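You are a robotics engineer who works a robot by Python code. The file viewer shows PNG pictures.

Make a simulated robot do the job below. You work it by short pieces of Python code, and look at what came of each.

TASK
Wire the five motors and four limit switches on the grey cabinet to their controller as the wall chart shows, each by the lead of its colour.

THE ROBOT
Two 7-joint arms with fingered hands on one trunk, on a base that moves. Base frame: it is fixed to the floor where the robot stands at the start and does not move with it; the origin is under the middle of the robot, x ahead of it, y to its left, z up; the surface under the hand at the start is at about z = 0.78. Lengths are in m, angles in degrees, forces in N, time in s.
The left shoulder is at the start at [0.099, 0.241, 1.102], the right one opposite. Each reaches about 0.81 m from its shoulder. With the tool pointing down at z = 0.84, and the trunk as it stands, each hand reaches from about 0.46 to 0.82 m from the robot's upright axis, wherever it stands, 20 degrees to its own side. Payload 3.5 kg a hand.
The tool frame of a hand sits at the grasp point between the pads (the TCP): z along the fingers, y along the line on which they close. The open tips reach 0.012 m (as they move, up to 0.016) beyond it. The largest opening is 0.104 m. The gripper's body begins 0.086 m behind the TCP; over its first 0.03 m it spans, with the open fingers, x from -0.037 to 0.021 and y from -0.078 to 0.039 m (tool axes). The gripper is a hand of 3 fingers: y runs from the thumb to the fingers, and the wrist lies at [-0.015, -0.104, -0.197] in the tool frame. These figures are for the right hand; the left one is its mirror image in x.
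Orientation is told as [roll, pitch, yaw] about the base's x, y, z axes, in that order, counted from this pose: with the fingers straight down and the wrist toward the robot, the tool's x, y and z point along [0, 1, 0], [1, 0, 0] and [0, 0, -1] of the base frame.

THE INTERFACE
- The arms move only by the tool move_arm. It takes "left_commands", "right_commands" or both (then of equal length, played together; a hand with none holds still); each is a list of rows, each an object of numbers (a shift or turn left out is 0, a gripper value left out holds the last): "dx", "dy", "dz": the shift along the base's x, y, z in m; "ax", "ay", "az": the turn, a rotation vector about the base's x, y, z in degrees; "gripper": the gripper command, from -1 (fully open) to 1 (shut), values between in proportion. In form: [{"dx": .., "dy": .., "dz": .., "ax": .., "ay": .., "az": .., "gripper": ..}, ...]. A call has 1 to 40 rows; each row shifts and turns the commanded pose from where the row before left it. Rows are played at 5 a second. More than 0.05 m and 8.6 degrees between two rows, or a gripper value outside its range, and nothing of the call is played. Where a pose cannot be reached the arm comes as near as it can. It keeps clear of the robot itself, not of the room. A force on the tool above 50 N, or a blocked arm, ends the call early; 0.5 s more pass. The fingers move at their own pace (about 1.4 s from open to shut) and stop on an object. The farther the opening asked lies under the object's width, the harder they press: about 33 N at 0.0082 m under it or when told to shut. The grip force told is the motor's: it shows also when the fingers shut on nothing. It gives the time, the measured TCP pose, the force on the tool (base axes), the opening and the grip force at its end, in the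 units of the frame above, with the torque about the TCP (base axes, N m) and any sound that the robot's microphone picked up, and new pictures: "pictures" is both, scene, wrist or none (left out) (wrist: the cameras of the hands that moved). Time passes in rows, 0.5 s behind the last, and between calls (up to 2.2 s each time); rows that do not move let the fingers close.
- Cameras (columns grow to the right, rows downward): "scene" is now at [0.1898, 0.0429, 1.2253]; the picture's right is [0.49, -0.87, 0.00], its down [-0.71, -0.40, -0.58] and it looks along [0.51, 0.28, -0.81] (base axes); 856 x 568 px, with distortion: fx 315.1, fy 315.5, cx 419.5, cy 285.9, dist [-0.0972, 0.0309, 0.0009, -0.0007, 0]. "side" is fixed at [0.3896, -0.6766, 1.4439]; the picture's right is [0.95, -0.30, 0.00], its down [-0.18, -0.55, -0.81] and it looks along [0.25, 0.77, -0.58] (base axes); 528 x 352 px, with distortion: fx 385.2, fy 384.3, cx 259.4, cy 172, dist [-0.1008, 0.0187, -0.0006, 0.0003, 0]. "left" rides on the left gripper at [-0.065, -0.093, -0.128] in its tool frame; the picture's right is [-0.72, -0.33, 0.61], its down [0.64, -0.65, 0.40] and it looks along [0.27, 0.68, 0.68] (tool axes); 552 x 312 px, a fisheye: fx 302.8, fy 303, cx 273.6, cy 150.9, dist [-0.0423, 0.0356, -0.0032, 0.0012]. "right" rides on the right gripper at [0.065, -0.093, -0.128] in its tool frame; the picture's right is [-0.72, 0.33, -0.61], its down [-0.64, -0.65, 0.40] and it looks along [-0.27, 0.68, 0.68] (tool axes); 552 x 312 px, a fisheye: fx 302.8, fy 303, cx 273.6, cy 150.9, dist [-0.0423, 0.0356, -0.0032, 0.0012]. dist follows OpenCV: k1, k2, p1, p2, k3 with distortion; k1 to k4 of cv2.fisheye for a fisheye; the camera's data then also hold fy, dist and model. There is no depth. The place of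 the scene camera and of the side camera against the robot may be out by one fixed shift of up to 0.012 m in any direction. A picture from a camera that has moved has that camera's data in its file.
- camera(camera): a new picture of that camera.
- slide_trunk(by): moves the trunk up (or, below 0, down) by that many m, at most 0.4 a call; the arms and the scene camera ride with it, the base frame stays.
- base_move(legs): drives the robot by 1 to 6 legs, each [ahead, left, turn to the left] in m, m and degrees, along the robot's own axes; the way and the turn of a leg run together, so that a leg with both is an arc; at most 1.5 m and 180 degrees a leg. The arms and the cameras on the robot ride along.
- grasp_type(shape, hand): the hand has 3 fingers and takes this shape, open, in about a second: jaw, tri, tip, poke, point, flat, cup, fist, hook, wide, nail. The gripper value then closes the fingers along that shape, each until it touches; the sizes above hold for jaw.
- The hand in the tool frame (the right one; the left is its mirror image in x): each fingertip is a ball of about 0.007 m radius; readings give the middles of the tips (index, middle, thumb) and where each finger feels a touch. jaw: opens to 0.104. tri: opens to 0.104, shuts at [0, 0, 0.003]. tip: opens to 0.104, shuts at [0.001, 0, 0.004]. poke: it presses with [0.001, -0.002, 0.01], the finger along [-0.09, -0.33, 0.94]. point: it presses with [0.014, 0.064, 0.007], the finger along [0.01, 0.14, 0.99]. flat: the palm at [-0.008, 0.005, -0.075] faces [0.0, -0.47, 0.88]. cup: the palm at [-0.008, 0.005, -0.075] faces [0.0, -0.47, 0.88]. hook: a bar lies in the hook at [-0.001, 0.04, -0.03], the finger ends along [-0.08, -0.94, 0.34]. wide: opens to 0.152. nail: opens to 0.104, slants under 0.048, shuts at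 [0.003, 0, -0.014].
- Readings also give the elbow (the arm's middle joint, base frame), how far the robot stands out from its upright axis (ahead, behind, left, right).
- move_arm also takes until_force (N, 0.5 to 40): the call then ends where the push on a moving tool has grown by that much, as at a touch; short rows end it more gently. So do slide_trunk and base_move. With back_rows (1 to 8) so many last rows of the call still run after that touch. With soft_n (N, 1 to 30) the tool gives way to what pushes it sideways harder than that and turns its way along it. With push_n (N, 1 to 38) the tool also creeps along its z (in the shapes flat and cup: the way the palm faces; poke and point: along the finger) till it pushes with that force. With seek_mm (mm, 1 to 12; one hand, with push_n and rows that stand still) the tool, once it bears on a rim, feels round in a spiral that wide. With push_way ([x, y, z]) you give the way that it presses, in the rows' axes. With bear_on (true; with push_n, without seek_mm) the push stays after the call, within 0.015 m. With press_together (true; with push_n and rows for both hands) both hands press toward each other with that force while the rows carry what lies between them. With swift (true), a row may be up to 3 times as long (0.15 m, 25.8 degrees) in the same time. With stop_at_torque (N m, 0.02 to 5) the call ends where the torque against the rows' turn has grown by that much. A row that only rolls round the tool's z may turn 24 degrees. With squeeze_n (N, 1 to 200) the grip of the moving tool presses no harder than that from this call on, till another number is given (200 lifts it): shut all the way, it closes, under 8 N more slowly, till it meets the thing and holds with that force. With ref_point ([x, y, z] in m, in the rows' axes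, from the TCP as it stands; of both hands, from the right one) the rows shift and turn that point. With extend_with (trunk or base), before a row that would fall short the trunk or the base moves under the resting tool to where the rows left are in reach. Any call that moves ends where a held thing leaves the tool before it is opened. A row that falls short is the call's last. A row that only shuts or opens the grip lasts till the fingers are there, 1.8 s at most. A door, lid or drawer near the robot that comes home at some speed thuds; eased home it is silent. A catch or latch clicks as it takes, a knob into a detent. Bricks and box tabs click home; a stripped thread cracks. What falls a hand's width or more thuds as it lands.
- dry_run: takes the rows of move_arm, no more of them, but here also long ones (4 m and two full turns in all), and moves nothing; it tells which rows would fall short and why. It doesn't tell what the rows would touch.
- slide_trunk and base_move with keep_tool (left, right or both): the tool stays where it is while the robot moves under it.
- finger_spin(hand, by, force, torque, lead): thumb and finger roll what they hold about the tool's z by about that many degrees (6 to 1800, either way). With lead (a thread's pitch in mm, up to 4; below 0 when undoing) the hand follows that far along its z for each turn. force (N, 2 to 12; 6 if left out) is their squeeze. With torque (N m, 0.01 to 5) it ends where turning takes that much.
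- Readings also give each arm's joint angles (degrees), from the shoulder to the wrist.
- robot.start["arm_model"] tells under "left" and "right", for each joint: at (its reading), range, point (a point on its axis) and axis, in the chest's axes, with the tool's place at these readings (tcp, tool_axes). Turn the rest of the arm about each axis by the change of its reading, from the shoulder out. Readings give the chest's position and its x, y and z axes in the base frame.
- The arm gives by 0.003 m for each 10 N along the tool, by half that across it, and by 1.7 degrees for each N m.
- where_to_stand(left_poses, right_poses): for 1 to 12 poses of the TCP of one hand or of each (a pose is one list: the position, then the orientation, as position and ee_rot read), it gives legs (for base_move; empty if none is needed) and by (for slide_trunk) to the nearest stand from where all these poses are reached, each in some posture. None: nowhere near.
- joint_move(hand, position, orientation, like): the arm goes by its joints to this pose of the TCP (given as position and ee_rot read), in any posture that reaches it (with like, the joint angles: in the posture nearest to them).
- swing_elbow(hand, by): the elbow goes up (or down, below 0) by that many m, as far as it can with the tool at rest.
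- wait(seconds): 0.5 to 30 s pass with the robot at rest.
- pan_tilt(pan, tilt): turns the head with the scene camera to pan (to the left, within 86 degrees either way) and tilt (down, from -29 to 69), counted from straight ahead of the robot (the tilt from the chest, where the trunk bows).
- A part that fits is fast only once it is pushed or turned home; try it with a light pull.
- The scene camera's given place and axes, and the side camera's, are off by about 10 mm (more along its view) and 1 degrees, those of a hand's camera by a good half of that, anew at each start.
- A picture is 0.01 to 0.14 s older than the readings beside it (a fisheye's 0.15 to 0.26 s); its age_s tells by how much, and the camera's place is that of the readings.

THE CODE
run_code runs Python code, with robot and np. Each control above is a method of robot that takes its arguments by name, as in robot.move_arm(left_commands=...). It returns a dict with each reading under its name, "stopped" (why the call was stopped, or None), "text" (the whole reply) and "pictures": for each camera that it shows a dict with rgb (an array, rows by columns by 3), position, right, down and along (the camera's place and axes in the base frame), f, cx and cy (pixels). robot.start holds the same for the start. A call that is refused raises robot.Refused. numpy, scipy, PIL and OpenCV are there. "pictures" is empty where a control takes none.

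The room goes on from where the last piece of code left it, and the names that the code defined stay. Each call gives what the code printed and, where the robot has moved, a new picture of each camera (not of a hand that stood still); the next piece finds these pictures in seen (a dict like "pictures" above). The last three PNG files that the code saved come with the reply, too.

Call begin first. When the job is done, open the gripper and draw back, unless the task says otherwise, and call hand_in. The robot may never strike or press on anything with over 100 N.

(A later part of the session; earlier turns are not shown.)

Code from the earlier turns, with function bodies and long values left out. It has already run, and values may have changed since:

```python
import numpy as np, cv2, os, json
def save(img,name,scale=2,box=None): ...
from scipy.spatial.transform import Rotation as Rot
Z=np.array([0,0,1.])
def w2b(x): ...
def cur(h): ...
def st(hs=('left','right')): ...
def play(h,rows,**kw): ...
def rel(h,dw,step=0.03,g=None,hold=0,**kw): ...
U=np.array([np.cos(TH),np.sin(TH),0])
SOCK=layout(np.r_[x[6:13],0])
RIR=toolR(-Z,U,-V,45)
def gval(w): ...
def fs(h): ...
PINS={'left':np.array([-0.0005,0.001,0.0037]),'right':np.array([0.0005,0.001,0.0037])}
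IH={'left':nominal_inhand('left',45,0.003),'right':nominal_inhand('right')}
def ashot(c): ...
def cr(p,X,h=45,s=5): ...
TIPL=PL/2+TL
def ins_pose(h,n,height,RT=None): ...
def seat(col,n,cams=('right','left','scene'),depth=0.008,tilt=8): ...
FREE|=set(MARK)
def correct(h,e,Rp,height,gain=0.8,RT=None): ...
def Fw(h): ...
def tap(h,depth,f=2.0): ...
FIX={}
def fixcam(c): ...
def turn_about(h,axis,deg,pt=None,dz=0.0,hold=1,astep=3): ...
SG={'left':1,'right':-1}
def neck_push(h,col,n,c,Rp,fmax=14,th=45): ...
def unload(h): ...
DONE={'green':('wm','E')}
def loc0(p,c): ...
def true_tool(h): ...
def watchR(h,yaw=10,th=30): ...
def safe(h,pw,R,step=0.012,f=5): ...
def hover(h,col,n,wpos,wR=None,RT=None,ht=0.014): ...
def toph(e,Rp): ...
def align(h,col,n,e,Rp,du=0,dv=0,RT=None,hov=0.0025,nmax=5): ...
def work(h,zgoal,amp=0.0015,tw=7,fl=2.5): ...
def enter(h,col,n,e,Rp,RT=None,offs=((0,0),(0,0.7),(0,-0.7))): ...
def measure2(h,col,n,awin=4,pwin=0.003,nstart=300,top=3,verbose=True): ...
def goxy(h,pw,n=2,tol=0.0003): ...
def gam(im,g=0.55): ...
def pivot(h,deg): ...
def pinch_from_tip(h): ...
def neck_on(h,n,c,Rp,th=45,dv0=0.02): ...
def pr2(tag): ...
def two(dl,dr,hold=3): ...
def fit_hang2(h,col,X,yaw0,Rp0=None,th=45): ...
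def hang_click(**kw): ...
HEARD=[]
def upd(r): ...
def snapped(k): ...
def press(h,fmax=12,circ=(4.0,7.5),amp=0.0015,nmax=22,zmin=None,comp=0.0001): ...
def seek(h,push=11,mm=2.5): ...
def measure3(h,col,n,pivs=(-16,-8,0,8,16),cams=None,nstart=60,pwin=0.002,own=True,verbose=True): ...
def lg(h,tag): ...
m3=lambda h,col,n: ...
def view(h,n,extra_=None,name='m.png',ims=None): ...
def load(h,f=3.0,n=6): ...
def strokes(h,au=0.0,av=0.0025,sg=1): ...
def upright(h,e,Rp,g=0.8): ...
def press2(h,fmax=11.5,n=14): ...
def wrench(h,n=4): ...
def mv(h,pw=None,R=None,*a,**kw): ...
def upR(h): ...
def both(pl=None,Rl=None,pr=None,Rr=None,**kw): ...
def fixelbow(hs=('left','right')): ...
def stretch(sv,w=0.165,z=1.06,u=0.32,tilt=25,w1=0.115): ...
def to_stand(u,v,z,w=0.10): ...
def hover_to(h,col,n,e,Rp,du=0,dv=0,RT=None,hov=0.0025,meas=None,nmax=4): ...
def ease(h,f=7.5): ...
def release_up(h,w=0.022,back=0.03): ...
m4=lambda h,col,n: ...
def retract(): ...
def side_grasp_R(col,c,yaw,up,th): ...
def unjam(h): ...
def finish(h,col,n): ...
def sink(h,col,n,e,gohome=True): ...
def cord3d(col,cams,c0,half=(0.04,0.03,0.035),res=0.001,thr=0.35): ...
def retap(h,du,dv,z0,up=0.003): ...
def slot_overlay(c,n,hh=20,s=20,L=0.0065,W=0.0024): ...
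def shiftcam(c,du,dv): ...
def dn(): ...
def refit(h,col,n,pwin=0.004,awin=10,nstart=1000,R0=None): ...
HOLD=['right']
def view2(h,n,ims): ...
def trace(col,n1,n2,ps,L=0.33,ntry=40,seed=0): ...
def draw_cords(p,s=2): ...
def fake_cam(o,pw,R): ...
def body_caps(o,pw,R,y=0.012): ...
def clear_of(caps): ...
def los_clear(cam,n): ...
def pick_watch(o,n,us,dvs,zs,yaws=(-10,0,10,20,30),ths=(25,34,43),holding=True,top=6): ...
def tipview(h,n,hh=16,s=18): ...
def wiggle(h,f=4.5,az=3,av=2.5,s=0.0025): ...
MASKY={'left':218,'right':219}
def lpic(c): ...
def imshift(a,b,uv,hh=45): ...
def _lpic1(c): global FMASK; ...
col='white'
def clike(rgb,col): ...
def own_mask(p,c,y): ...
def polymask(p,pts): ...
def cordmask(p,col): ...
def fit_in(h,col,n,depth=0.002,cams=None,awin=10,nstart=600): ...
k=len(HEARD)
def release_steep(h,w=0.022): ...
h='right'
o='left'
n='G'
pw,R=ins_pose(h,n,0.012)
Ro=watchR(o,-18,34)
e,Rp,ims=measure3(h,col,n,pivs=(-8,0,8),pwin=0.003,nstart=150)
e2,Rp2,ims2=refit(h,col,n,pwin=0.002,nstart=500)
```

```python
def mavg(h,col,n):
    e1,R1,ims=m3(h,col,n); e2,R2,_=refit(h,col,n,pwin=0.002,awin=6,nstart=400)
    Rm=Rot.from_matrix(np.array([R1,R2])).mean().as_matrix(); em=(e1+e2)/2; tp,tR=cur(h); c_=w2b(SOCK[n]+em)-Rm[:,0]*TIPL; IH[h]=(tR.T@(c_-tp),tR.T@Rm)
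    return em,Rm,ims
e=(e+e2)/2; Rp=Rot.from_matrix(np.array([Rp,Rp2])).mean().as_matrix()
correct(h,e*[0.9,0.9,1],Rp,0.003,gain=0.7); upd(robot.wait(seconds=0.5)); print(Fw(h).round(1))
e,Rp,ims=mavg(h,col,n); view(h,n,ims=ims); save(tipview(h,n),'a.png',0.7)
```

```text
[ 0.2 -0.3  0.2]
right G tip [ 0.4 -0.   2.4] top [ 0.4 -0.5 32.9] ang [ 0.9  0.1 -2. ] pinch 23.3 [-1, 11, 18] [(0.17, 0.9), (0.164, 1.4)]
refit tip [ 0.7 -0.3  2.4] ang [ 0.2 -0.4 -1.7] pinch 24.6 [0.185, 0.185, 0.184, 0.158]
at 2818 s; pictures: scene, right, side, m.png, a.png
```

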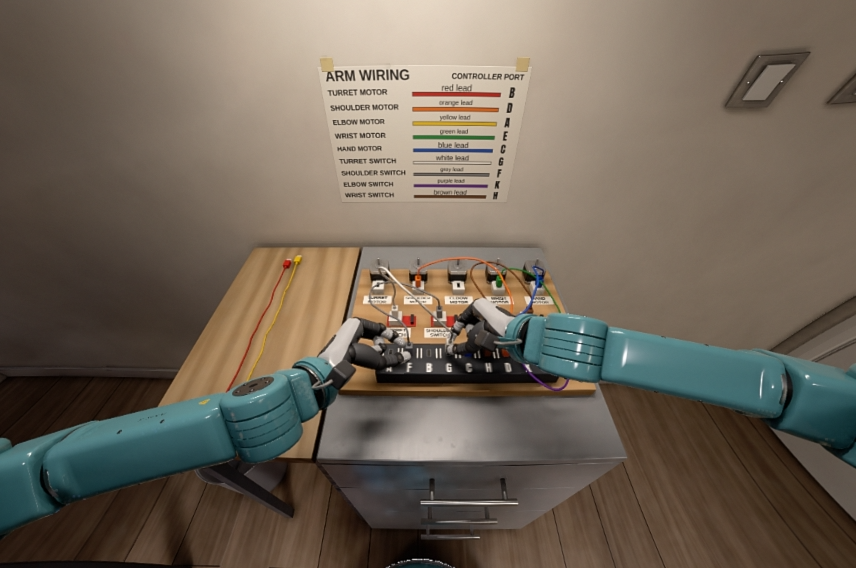

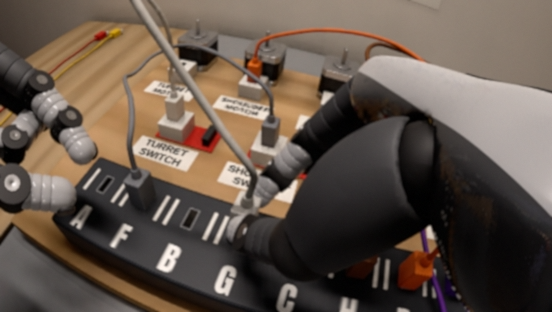

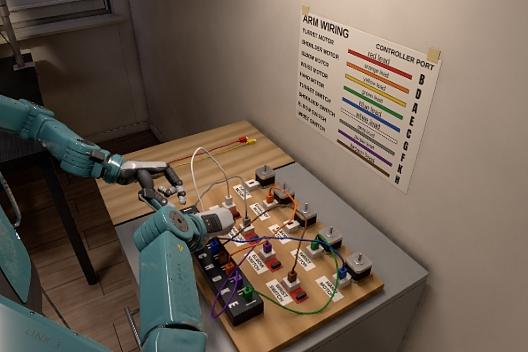

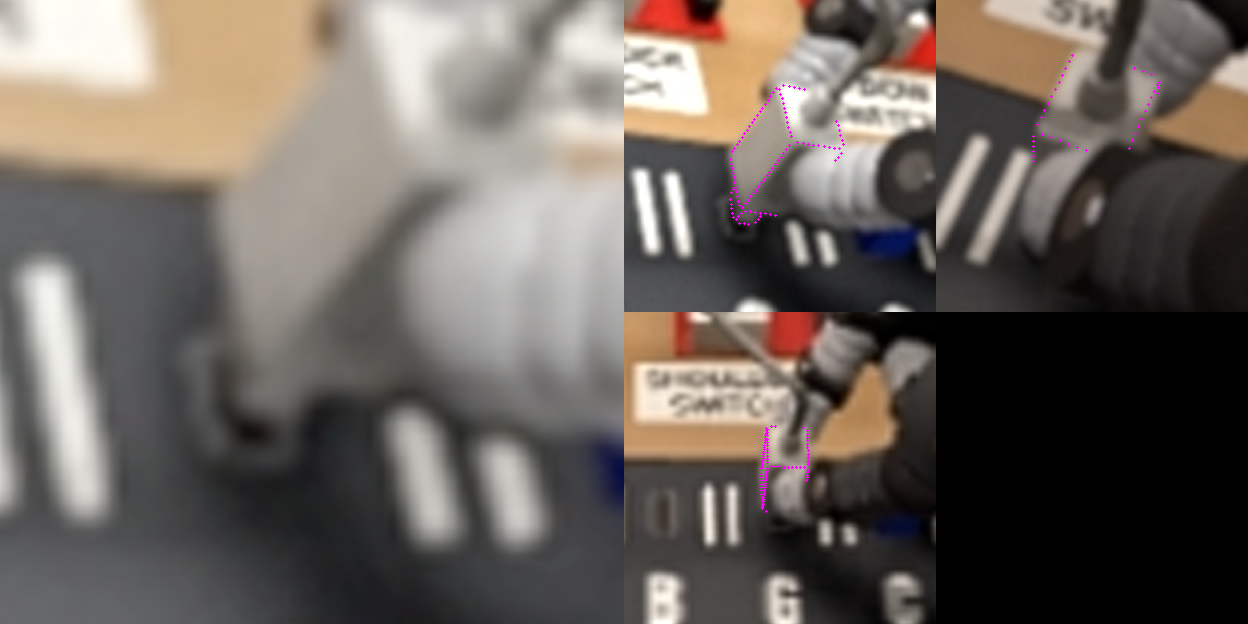

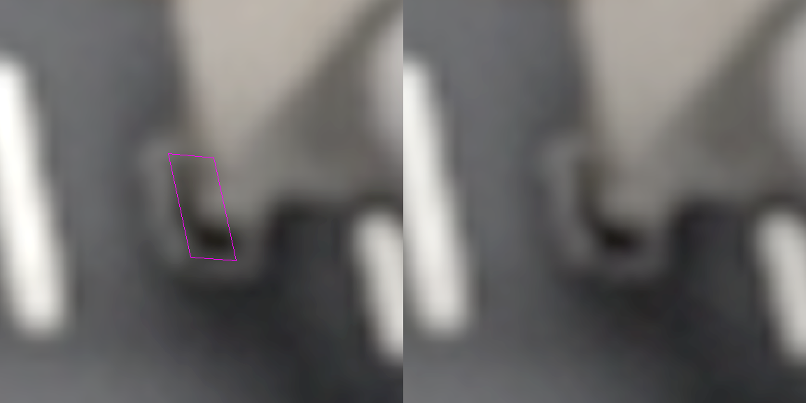

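```python
rel(h,(-0.0004,0,0),hold=2)
d,s_=tap(h,0.010,2.5); load(h,2.8); lg(h,'tap %.1f'%(d*1e3)); e,Rp,ims=mavg(h,col,n); view(h,n,ims=ims); save(tipview(h,n),'a.png',0.7); wrench(h,2)
```

```text
tap 2.7 [ 427.5 -196.1  862.6] F [-0.3 -1.1  3.9] Tz 0.00
right G tip [ 1.  -2.5 -2.2] top [ 0.7 -0.7 28.2] ang [-3.3 -0.6  0.1] pinch 25.1 [-1, 11, 16] [(0.24, -3.3), (0.22, -3.6)]
refit tip [ 0.4 -1.3 -1.7] ang [-1.  -0.  -1.5] pinch 24.8 [0.215, 0.214, 0.213, 0.213]
F [-0.2 -1.4  3.8] T [-0.071 -0.019  0.03 ] load at (u,v) mm [  6. -12.]
at 2824 s; pictures: scene, right, side, m.png, a.png
```

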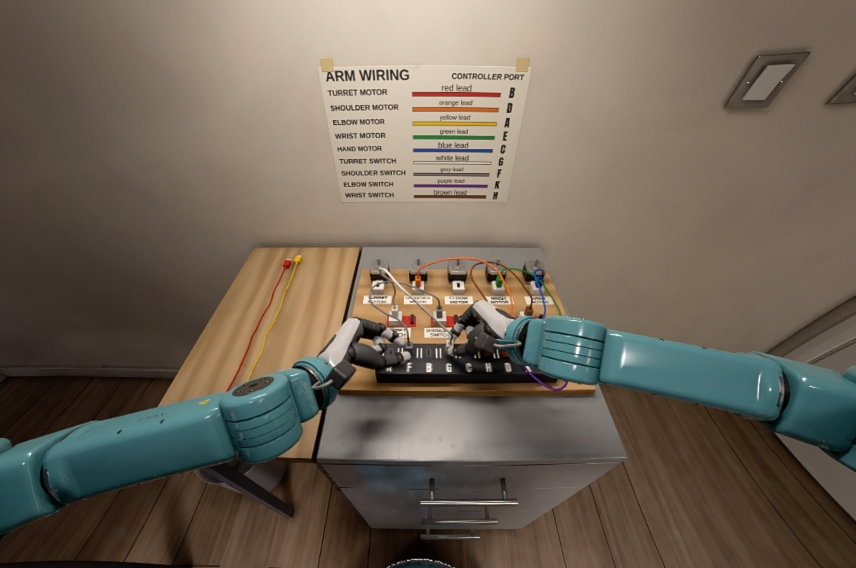

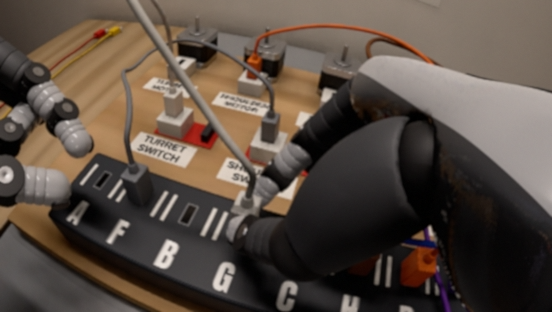

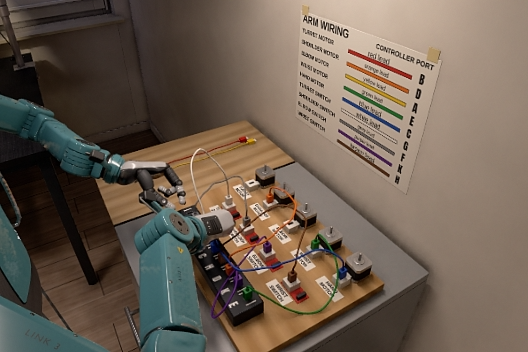

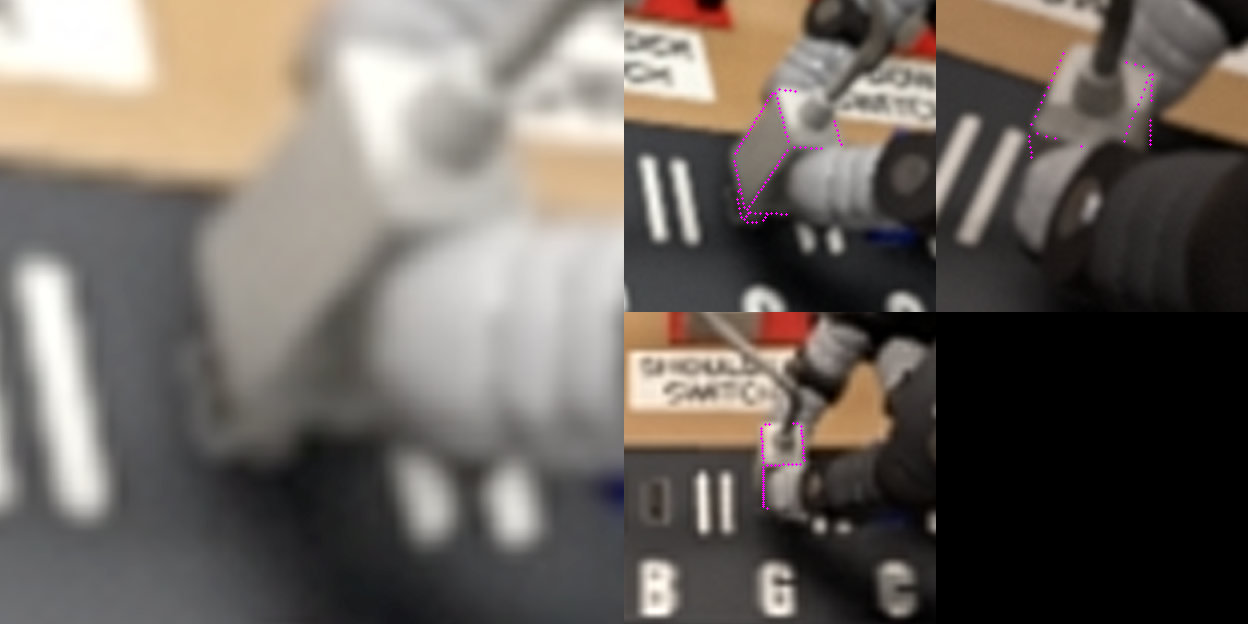

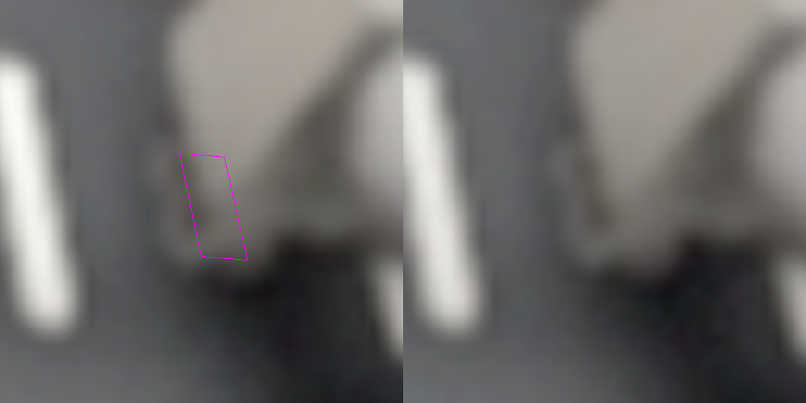

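```python
z0=cur(h)[0][2]; retap(h,0,0.8,z0,up=0.003); load(h,4.2,3); e,Rp,ims=mavg(h,col,n); a=tipview(h,n)
wiggle(h,5,az=3,s=0.002); e,Rp,ims=mavg(h,col,n); view(h,n,ims=ims); save(np.vstack([a,tipview(h,n)]),'a.png',0.7); wrench(h,2)
```

```text
at [ 426.1 -194.1] down -0.3 [-0.3 -1.   3.9]
right G tip [ 0.1 -1.5 -2.5] top [ 0.3  0.2 27.9] ang [-3.2  0.4 -0.5] pinch 25.9 [-1, 11, 15] [(0.259, -3.2), (0.259, -2.1)]
refit tip [-0.  -1.5 -2.6] ang [-2.2  0.6 -1.4] pinch 26.0 [0.246, 0.245, 0.244, 0.244]
strokes [[0.0, -1.8, 6.9], [-0.7, -1.3, 6.2], [-0.5, -1.5, 5.2]]
[[-0.5, -1.4, 4.3], [-0.3, -1.5, 4.8]]
wiggle [ 426.7 -195.2  861.7] F [-0.5 -1.5  5.2] Tz 0.02
right G tip [ 1.  -2.  -4.1] top [ 1.  -0.3 26.4] ang [-3.3  0.1  1.5] pinch 26.4 [-1, 11, 15] [(0.254, -3.3), (0.252, -3.3)]
refit tip [ 0.8 -1.4 -3.8] ang [-1.9 -0.2 -1.7] pinch 25.9 [0.243, 0.239, 0.239, 0.238]
F [-0.3 -1.6  5.5] T [-0.033 -0.008 -0.025] load at (u,v) mm [ 2. -0.]
at 2841 s; pictures: scene, side, m.png, a.png
```

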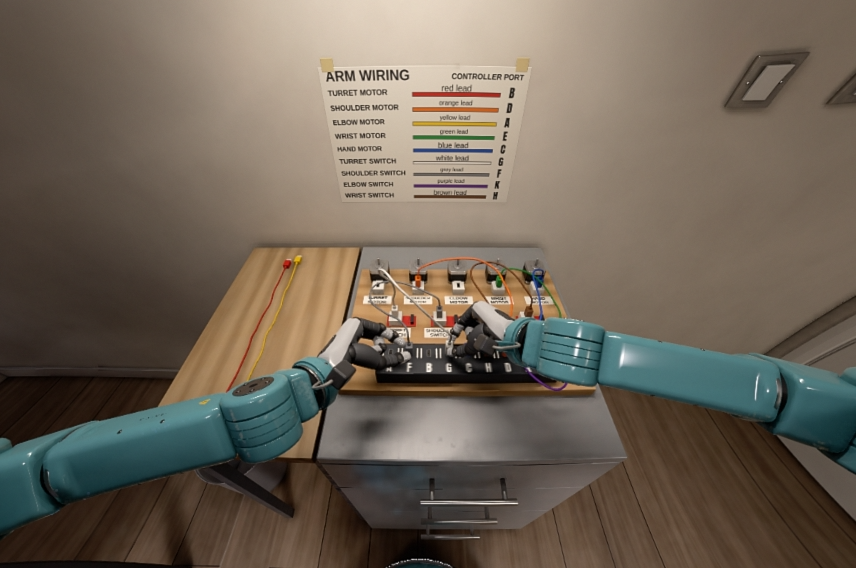

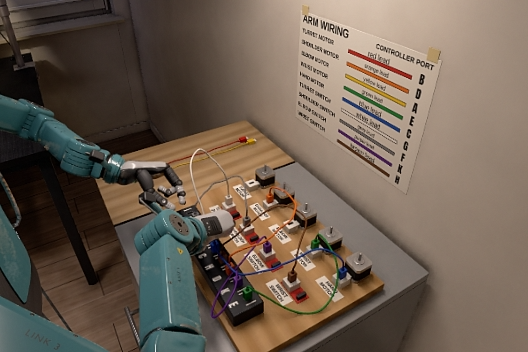

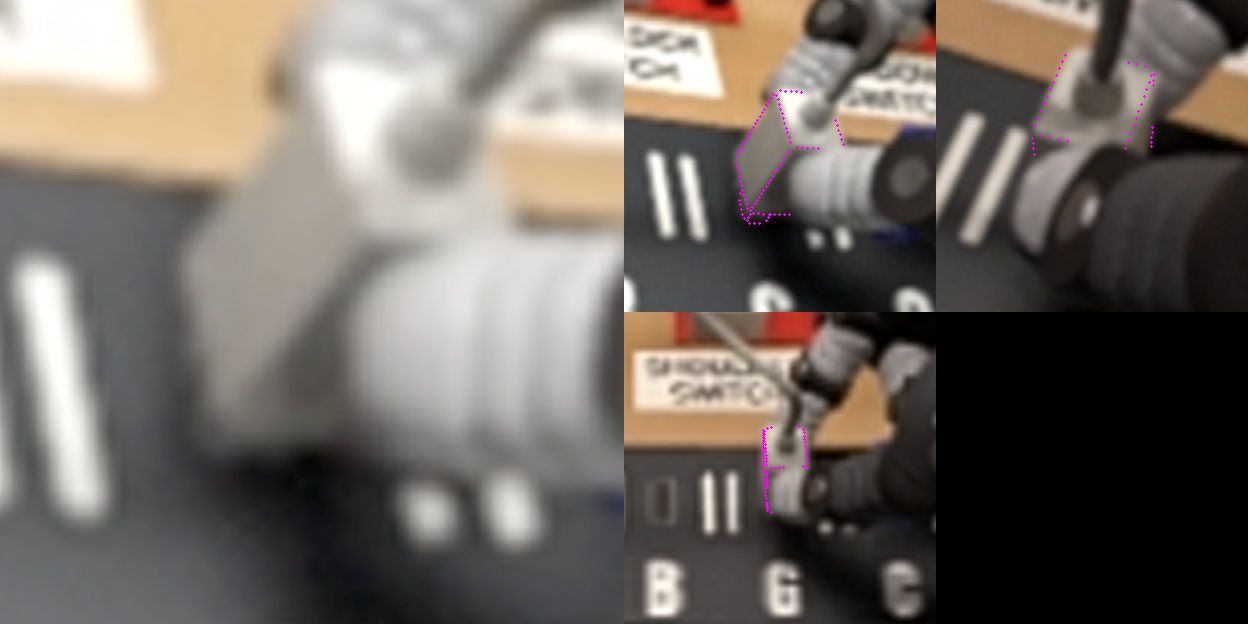

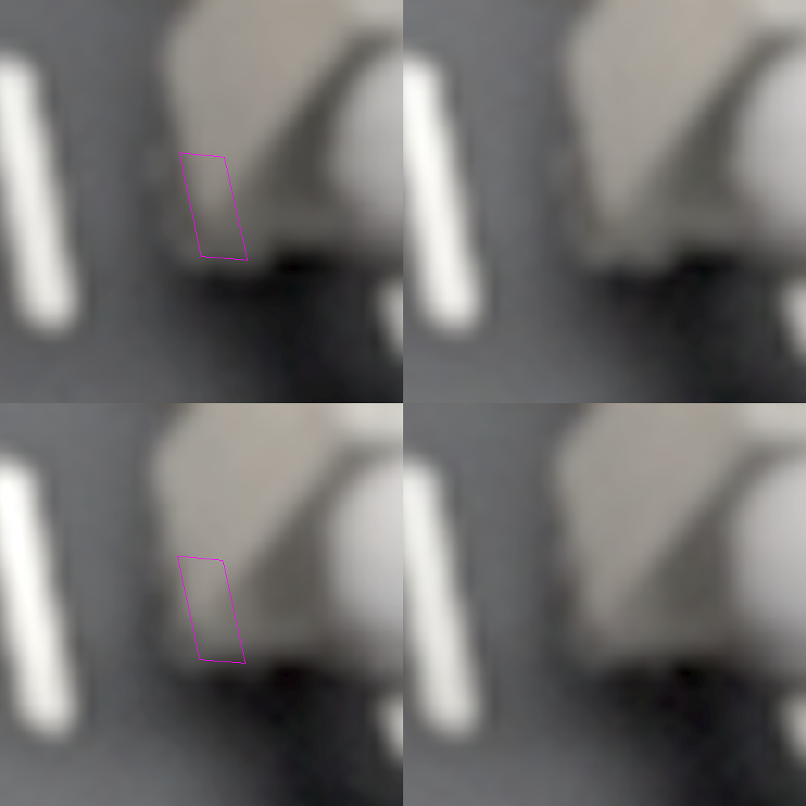

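```python
k=len(HEARD); rel(h,(0,-0.0012,0),hold=3); wiggle(h,6.5,az=4,s=0.0025); e,Rp,ims=fit_in(h,col,n,0.004); wrench(h,2)
if e[2]<-0.0035: sn=snapped(k) or press2(h,fmax=13); print(sn); e,Rp,ims=fit_in(h,col,n,0.007); wrench(h,2)
view(h,n,ims=ims); fs(h)
```

```text
strokes [[-0.3, -2.1, 7.7], [0.3, 0.8, 6.0], [-0.1, -2.0, 8.0]]
[[0.0, -1.2, 6.0], [0.1, -2.0, 7.6]]
wiggle [ 427.6 -195.4  857.5] F [-0.1 -2.   8. ] Tz -0.01
in-slot tip [ 0.2  0.1 -4.1] ang [ 2.5 -0.9 -0.3] pinch 22.3 [0.21, 0.21, 0.208]
F [-0.1 -1.8  8.1] T [-0.051  0.002  0.005] load at (u,v) mm [-0. -2.]
press [(0.0, 7.9), (0.2, 9.8), (0.5, 11.1), (-0.4, 11.1), (-0.2, 13.1)] [ 0.3 -1.8 13.1]
False
in-slot tip [ 0.1 -0.2 -4. ] ang [ 2.  -0.3  1.1] pinch 22.4 [0.222, 0.221, 0.22]
F [ 0.1 -1.7 12.9] T [-0.073 -0.003  0.04 ] load at (u,v) mm [ 0. -3.]
right p [ 0.4276 -0.1956  0.8577] F [ 0.2 -1.9 13.2] gap 0.0129 grip 11.9 tips [0.0016, 0.011, 0.0048] [0.0007, -0.0118, 0.0011] touch [[0.0007, 0.0074, 0.0023], None, [0.0006, -0.0069, 0.0019]]
at 2860 s; pictures: scene, right, side, m.png
```

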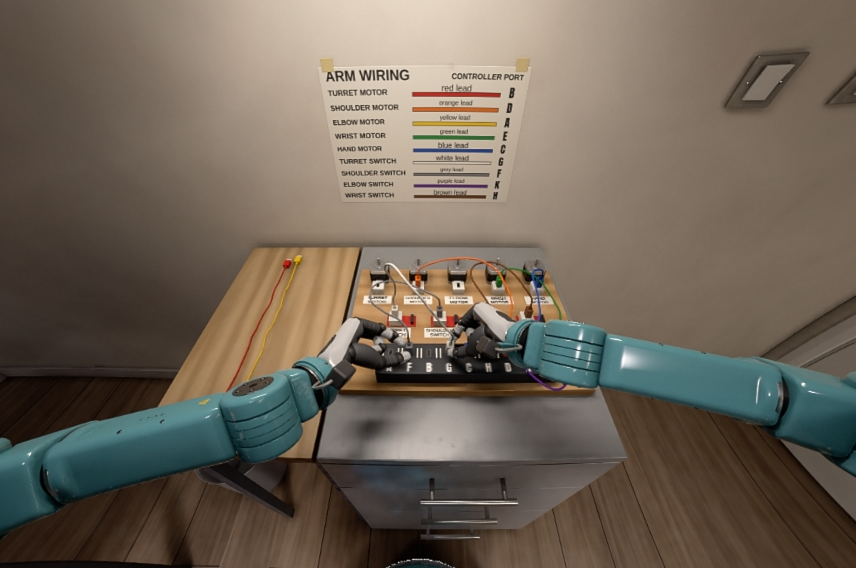

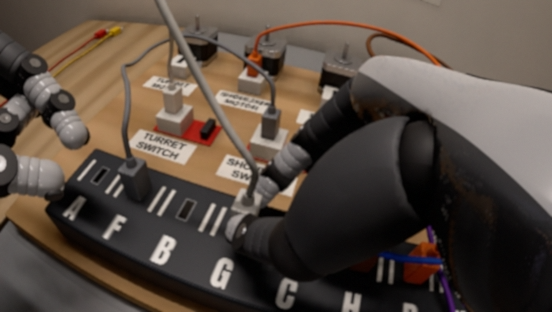

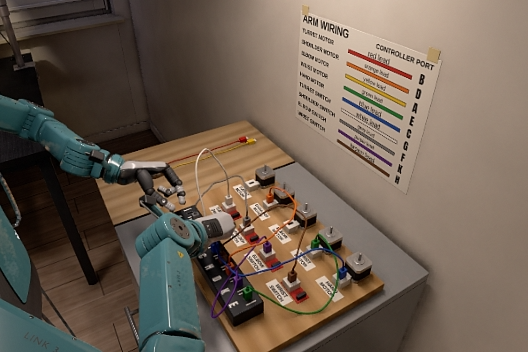

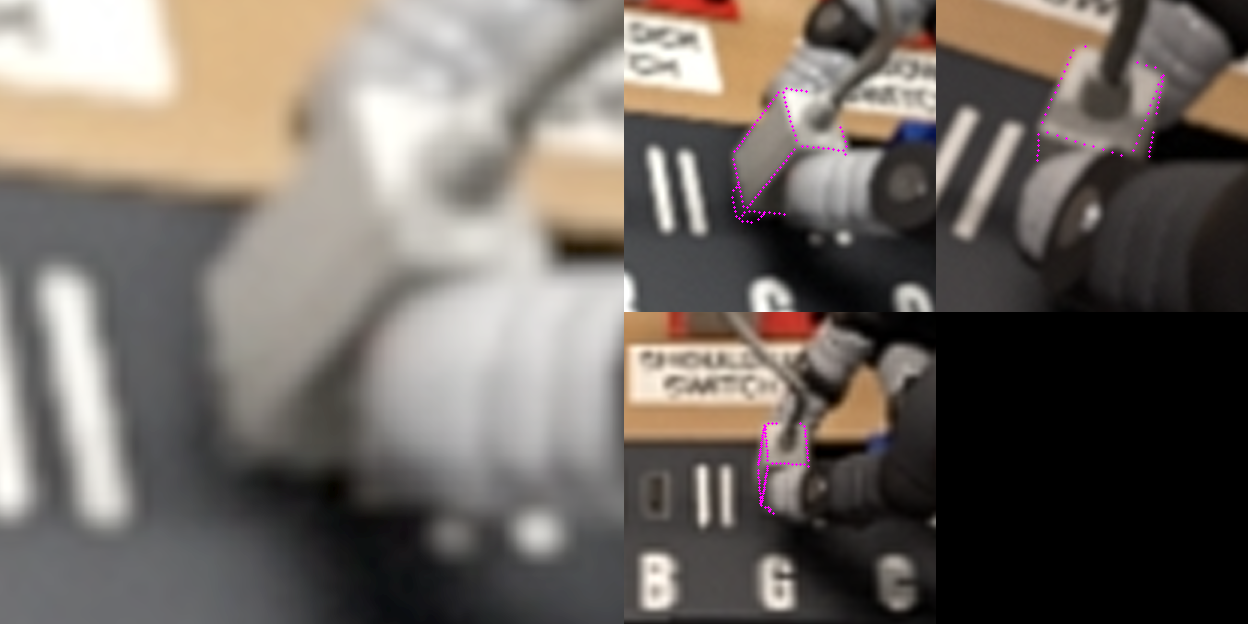

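```python
ease(h,6); tp,tR=cur(h)
turn_about(h,U,-8,pt=tR@PINS[h],hold=3,astep=2); lg(h,'tilt'); wrench(h,2); e,Rp,ims=fit_in(h,col,n,0.004)
upright(h,e,Rp); wiggle(h,6.5,az=4,s=0.003); e,Rp,ims=fit_in(h,col,n,0.005); wrench(h,2); view(h,n,ims=ims)
```

```text
tilt [ 427.4 -196.1  859.6] F [-0.1  0.3  3.8] Tz 0.00
F [0.4 0.1 3.8] T [ 0.039 -0.009  0.01 ] load at (u,v) mm [ 0. 10.]
in-slot tip [ 0.2 -0.1 -3.6] ang [ 0.9 -2.2 -2.1] pinch 23.5 [0.21, 0.209, 0.206]
strokes [[0.4, -1.2, 9.3], [0.9, 3.8, 5.8], [0.2, 0.2, 6.7]]
[[0.9, 0.2, 5.9], [-0.2, -0.4, 6.0]]
wiggle [ 426.2 -196.   856.6] F [0.2 0.2 6.7] Tz 0.00
in-slot tip [ 0.2  0.  -6. ] ang [ 2.  -1.8 -0.2] pinch 23.0 [0.189, 0.189, 0.189]
  >> heard: snap
F [ 0.4 -0.1  6.6] T [-0.03  -0.019  0.01 ] load at (u,v) mm [ 2. -4.]
at 2881 s; pictures: scene, right, side, m.png
```

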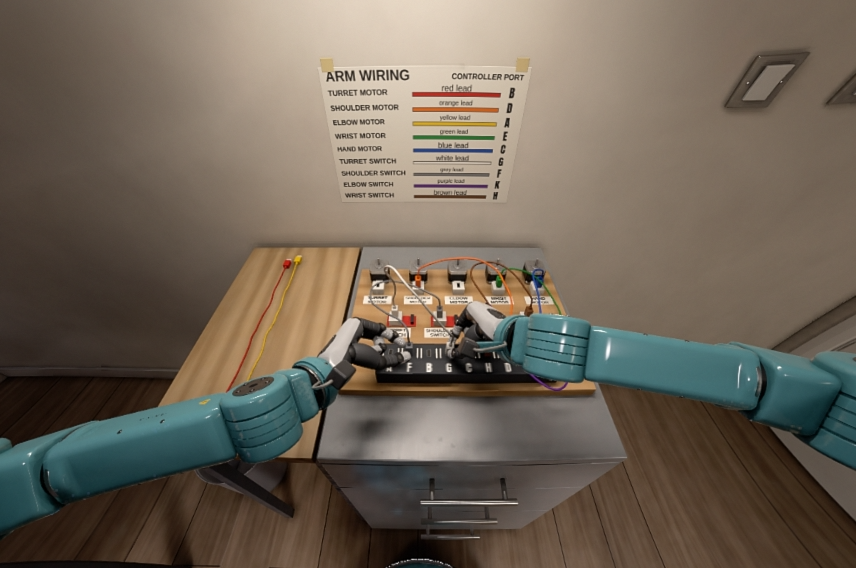

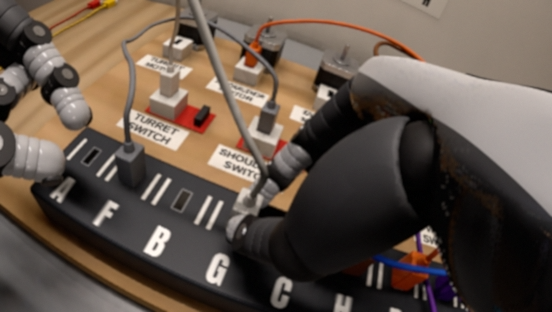

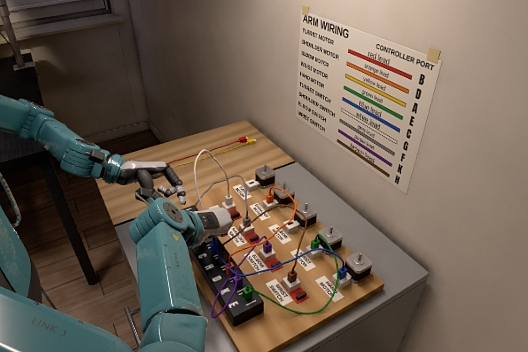

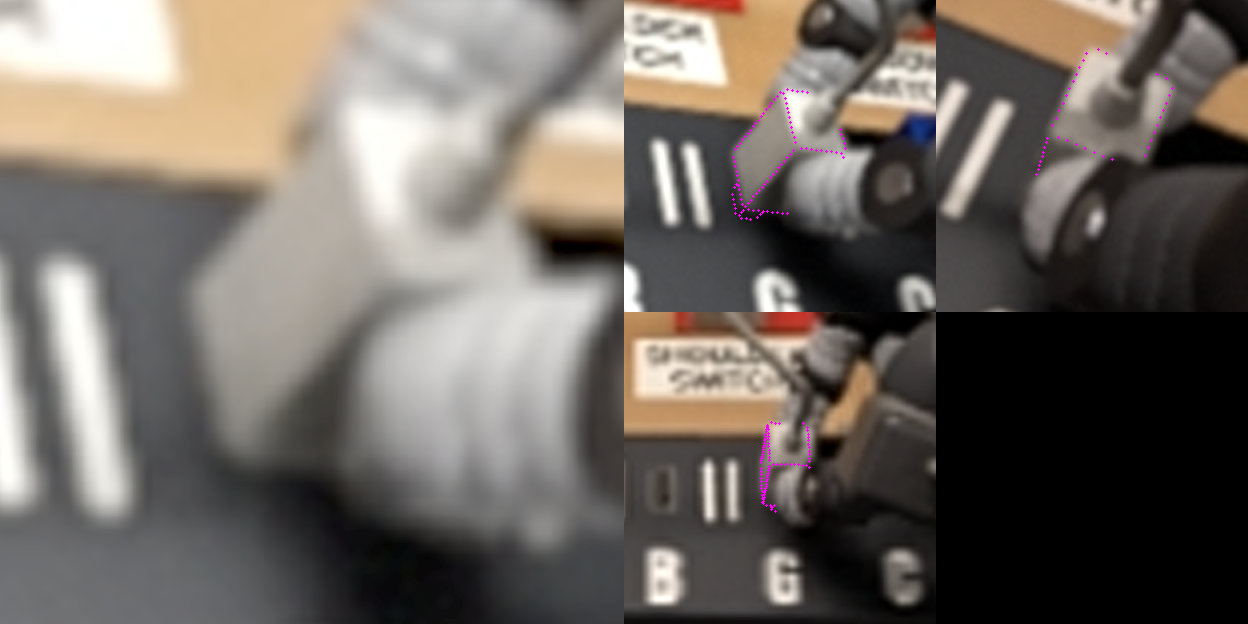

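```python
e,Rp,ims=fit_in(h,col,n,0.007); press2(h,fmax=11); e,Rp,ims=fit_in(h,col,n,0.008); wrench(h,2); view(h,n,ims=ims); print(HEARD[-3:])
```

```text
in-slot tip [ 0.2 -0.1 -6. ] ang [ 2.  -1.5  0.1] pinch 23.0 [0.2, 0.199, 0.197]
press [(0.0, 6.6), (0.1, 8.1), (0.3, 10.2), (0.3, 10.6), (3.2, 12.4)] [-0.8 -1.2 12.4]
in-slot tip [ 0.3 -0.  -6.5] ang [ 1.  -1.5 -1.8] pinch 20.1 [0.19, 0.189, 0.188]
F [-0.9 -1.2 12.4] T [-0.045 -0.015 -0.005] load at (u,v) mm [ 3. -2.]
[(2538.2, 'heard: snap'), (2787.0, 'heard: snap'), (2881.0, 'heard: snap')]
at 2887 s; pictures: scene, side, m.png
```

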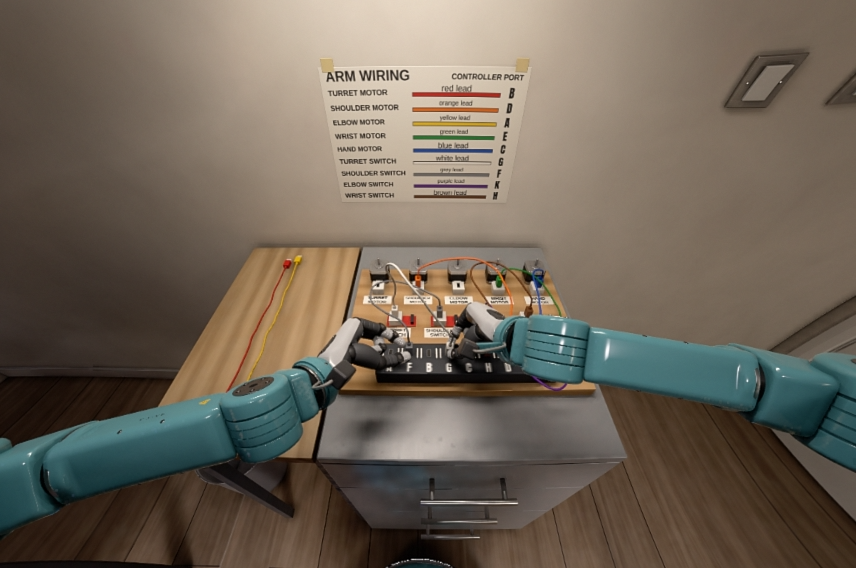

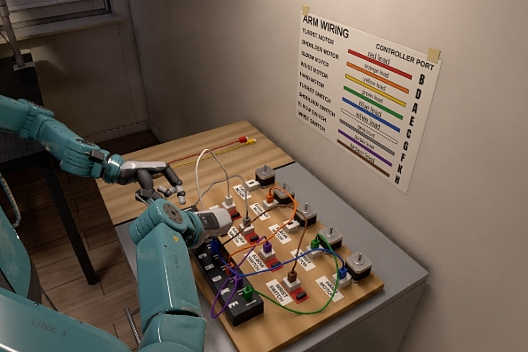

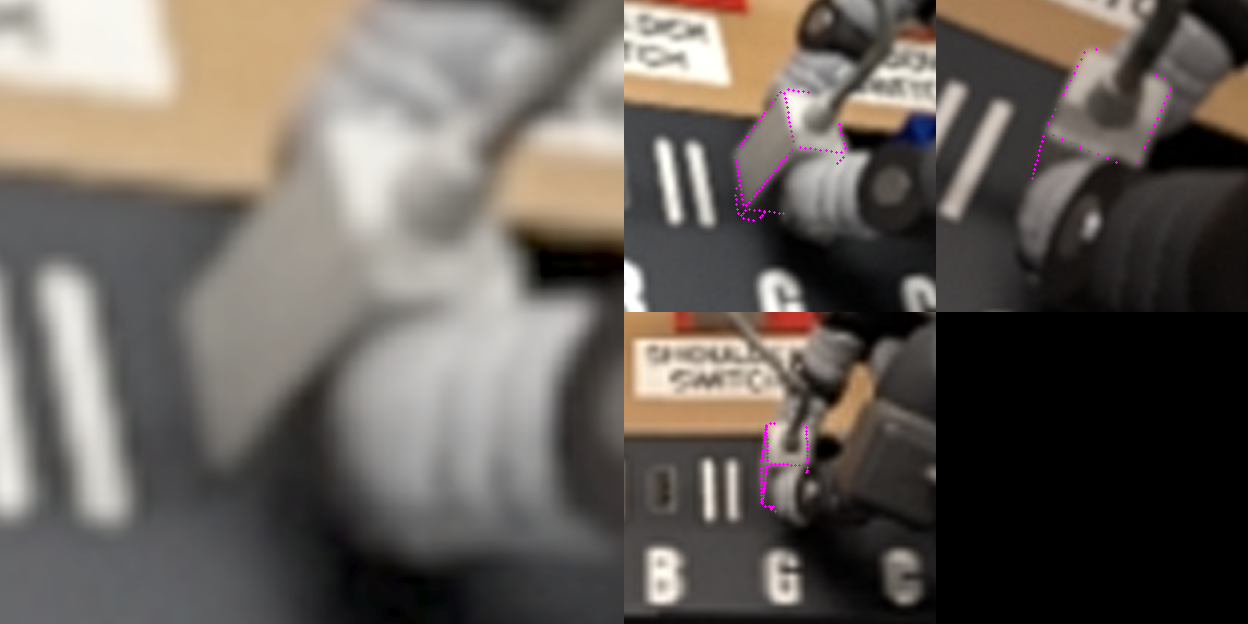

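```python
unload(h); play(h,[{'gripper':gval(0.022)},{'dx':0.}])
r=rel(h,(0,-0.012,0.024),step=0.005,until_force=4); print(r['stopped']); r=rel(h,(0,-0.016,0.012),step=0.005,until_force=4); print(r['stopped']); rel(h,(0,0,0),hold=2)
FREE.discard('G'); HOLD[:]=[]
c,Rp,ims=seat(col,'G'); c,Rp,ims=seat(col,'G',cams=('left','right','scene')); save(np.hstack(ims),'m.png',1.3)
```

```text
None
None
white G top mm [-1.1 -1.6 22.4] ang [ 2.6 -4.1  0.3] score [0.302, 0.302, 0.302]
white G top mm [-1.3 -1.5 22.5] ang [ 2.6 -4.1  0.2] score [0.3, 0.3, 0.3]
at 2894 s; pictures: scene, right, side, m.png
```

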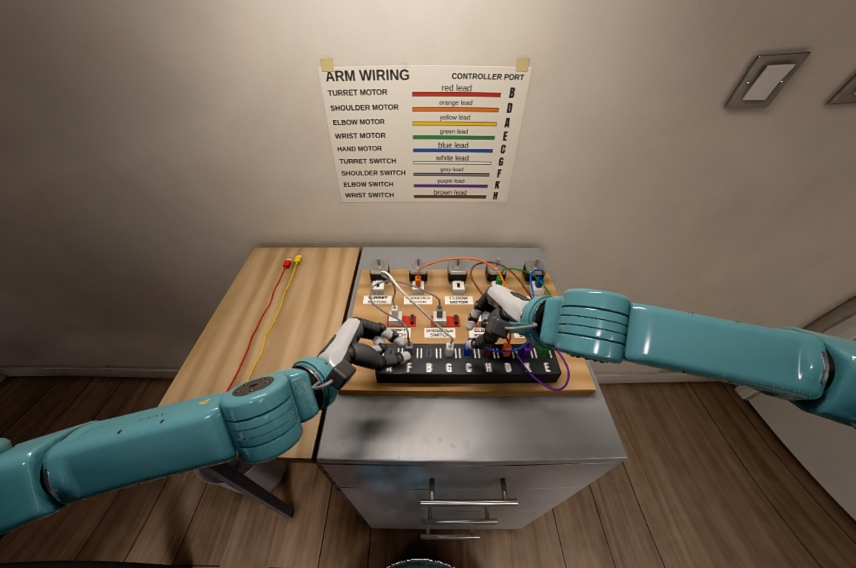

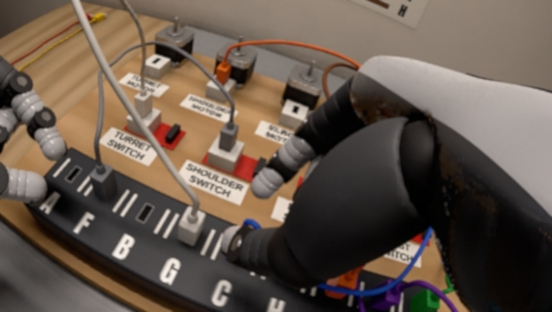

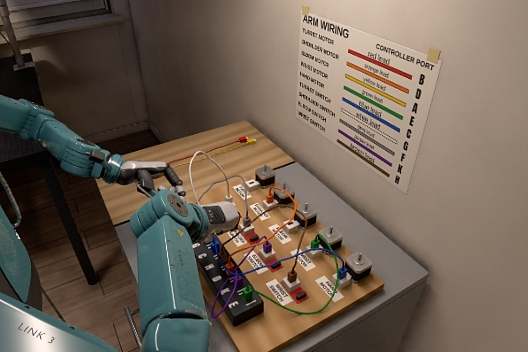

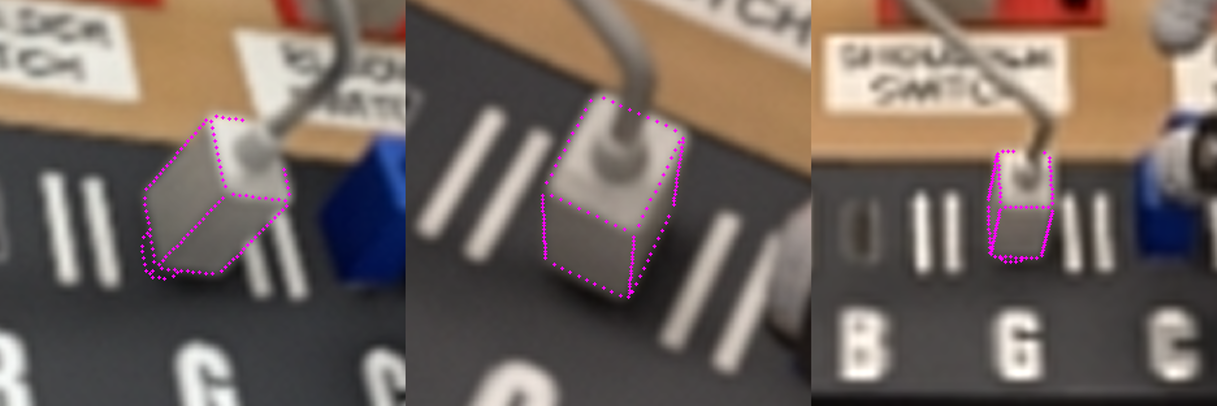

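```python
sn=neck_push(h,col,'G',c,Rp,fmax=13,th=60); print(sn)
unload(h); play(h,[{'gripper':gval(0.022)},{'dx':0.}]); r=rel(h,(0,-0.028,0.016),step=0.005,until_force=4); print(r['stopped']); rel(h,(0,0,0),hold=2)
c,Rp,ims=seat(col,'G'); save(np.hstack(ims),'m.png',1.3)
```

```text
right p [ 0.4253 -0.1928  0.8755] F [0.  0.1 4. ] gap 0.0 grip 8.1 tips [0.0011, 0.0034, 0.0042] [0.0001, -0.0078, 0.0042] touch None
[ 0.4252 -0.1921  0.8751] F [ 0.  -0.5  4.6] gap 0.0 grip 8.2 x 0.0015 0.0001 
push [4.5, 7.5, 8.4, 9.5, 11.1, 12.4, 12.9, 14.3]
[ 0.4279 -0.1904  0.8724] F [-1.2 -1.3 14.3] gap 0.0 grip 5.1 x 0.0019 0.0008 
False
None
white G top mm [-0.6 -0.1 21.7] ang [-0.4 -3.  -0.4] score [0.293, 0.291, 0.289]
at 2919 s; pictures: scene, right, side, m.png
```

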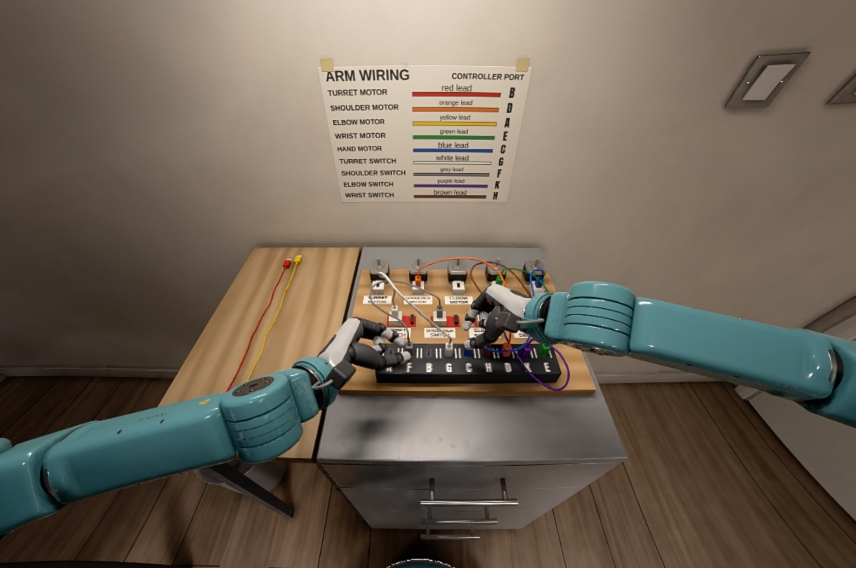

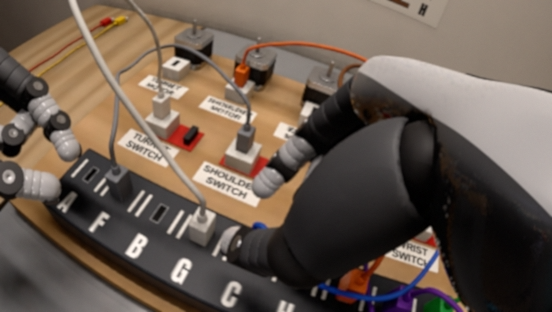

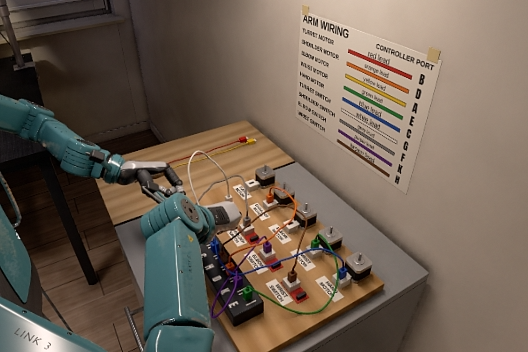

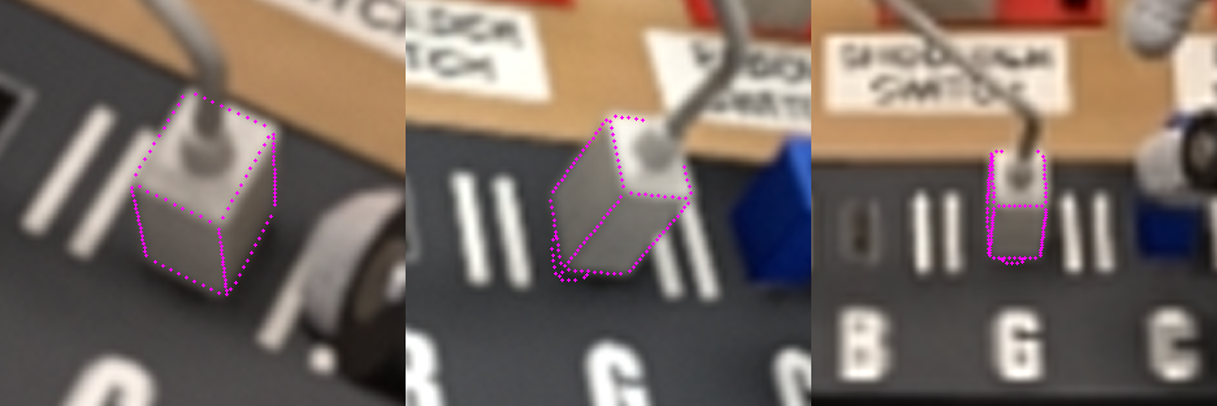

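```python
DONE['white']=('ts','G')
r=rel('right',(0,0.0,0.04),step=0.008,until_force=3); print(r['stopped']); r=rel('right',(-0.02,-0.01,0.06),step=0.012,until_force=3); print(r['stopped'])
r=rel('left',(-0.015,0.05,0.03),step=0.012,until_force=3); print(r['stopped'])
retract(); st(); p=ashot('scene'); save(cr(p,w2b([0.52,-0.22,0.86]),120,5),'m.png',1)
```

```text
None
None
None
left w [0.4367 0.0274 1.0901] rot [-45.0, -0.1, 13.8] F [-0.4 -0.6 -0.2] gap 0.012 grip 0.1 q [83, 68, -63, 122, 81, -49, 71] elb [0.15 0.37 1.15]
right w [ 0.4203 -0.3336  1.0889] rot [44.8, -0.2, 13.6] F [-0.2  0.5 -1.4] gap 0.0237 grip 0.0 q [80, 77, -60, 125, 88, -46, 65] elb [ 0.11 -0.67  1.16]
stand [-0.0618 -0.1383  0.6724  1.1786] t 2934.7
at 2935 s; pictures: scene, right, left, side, m.png
```

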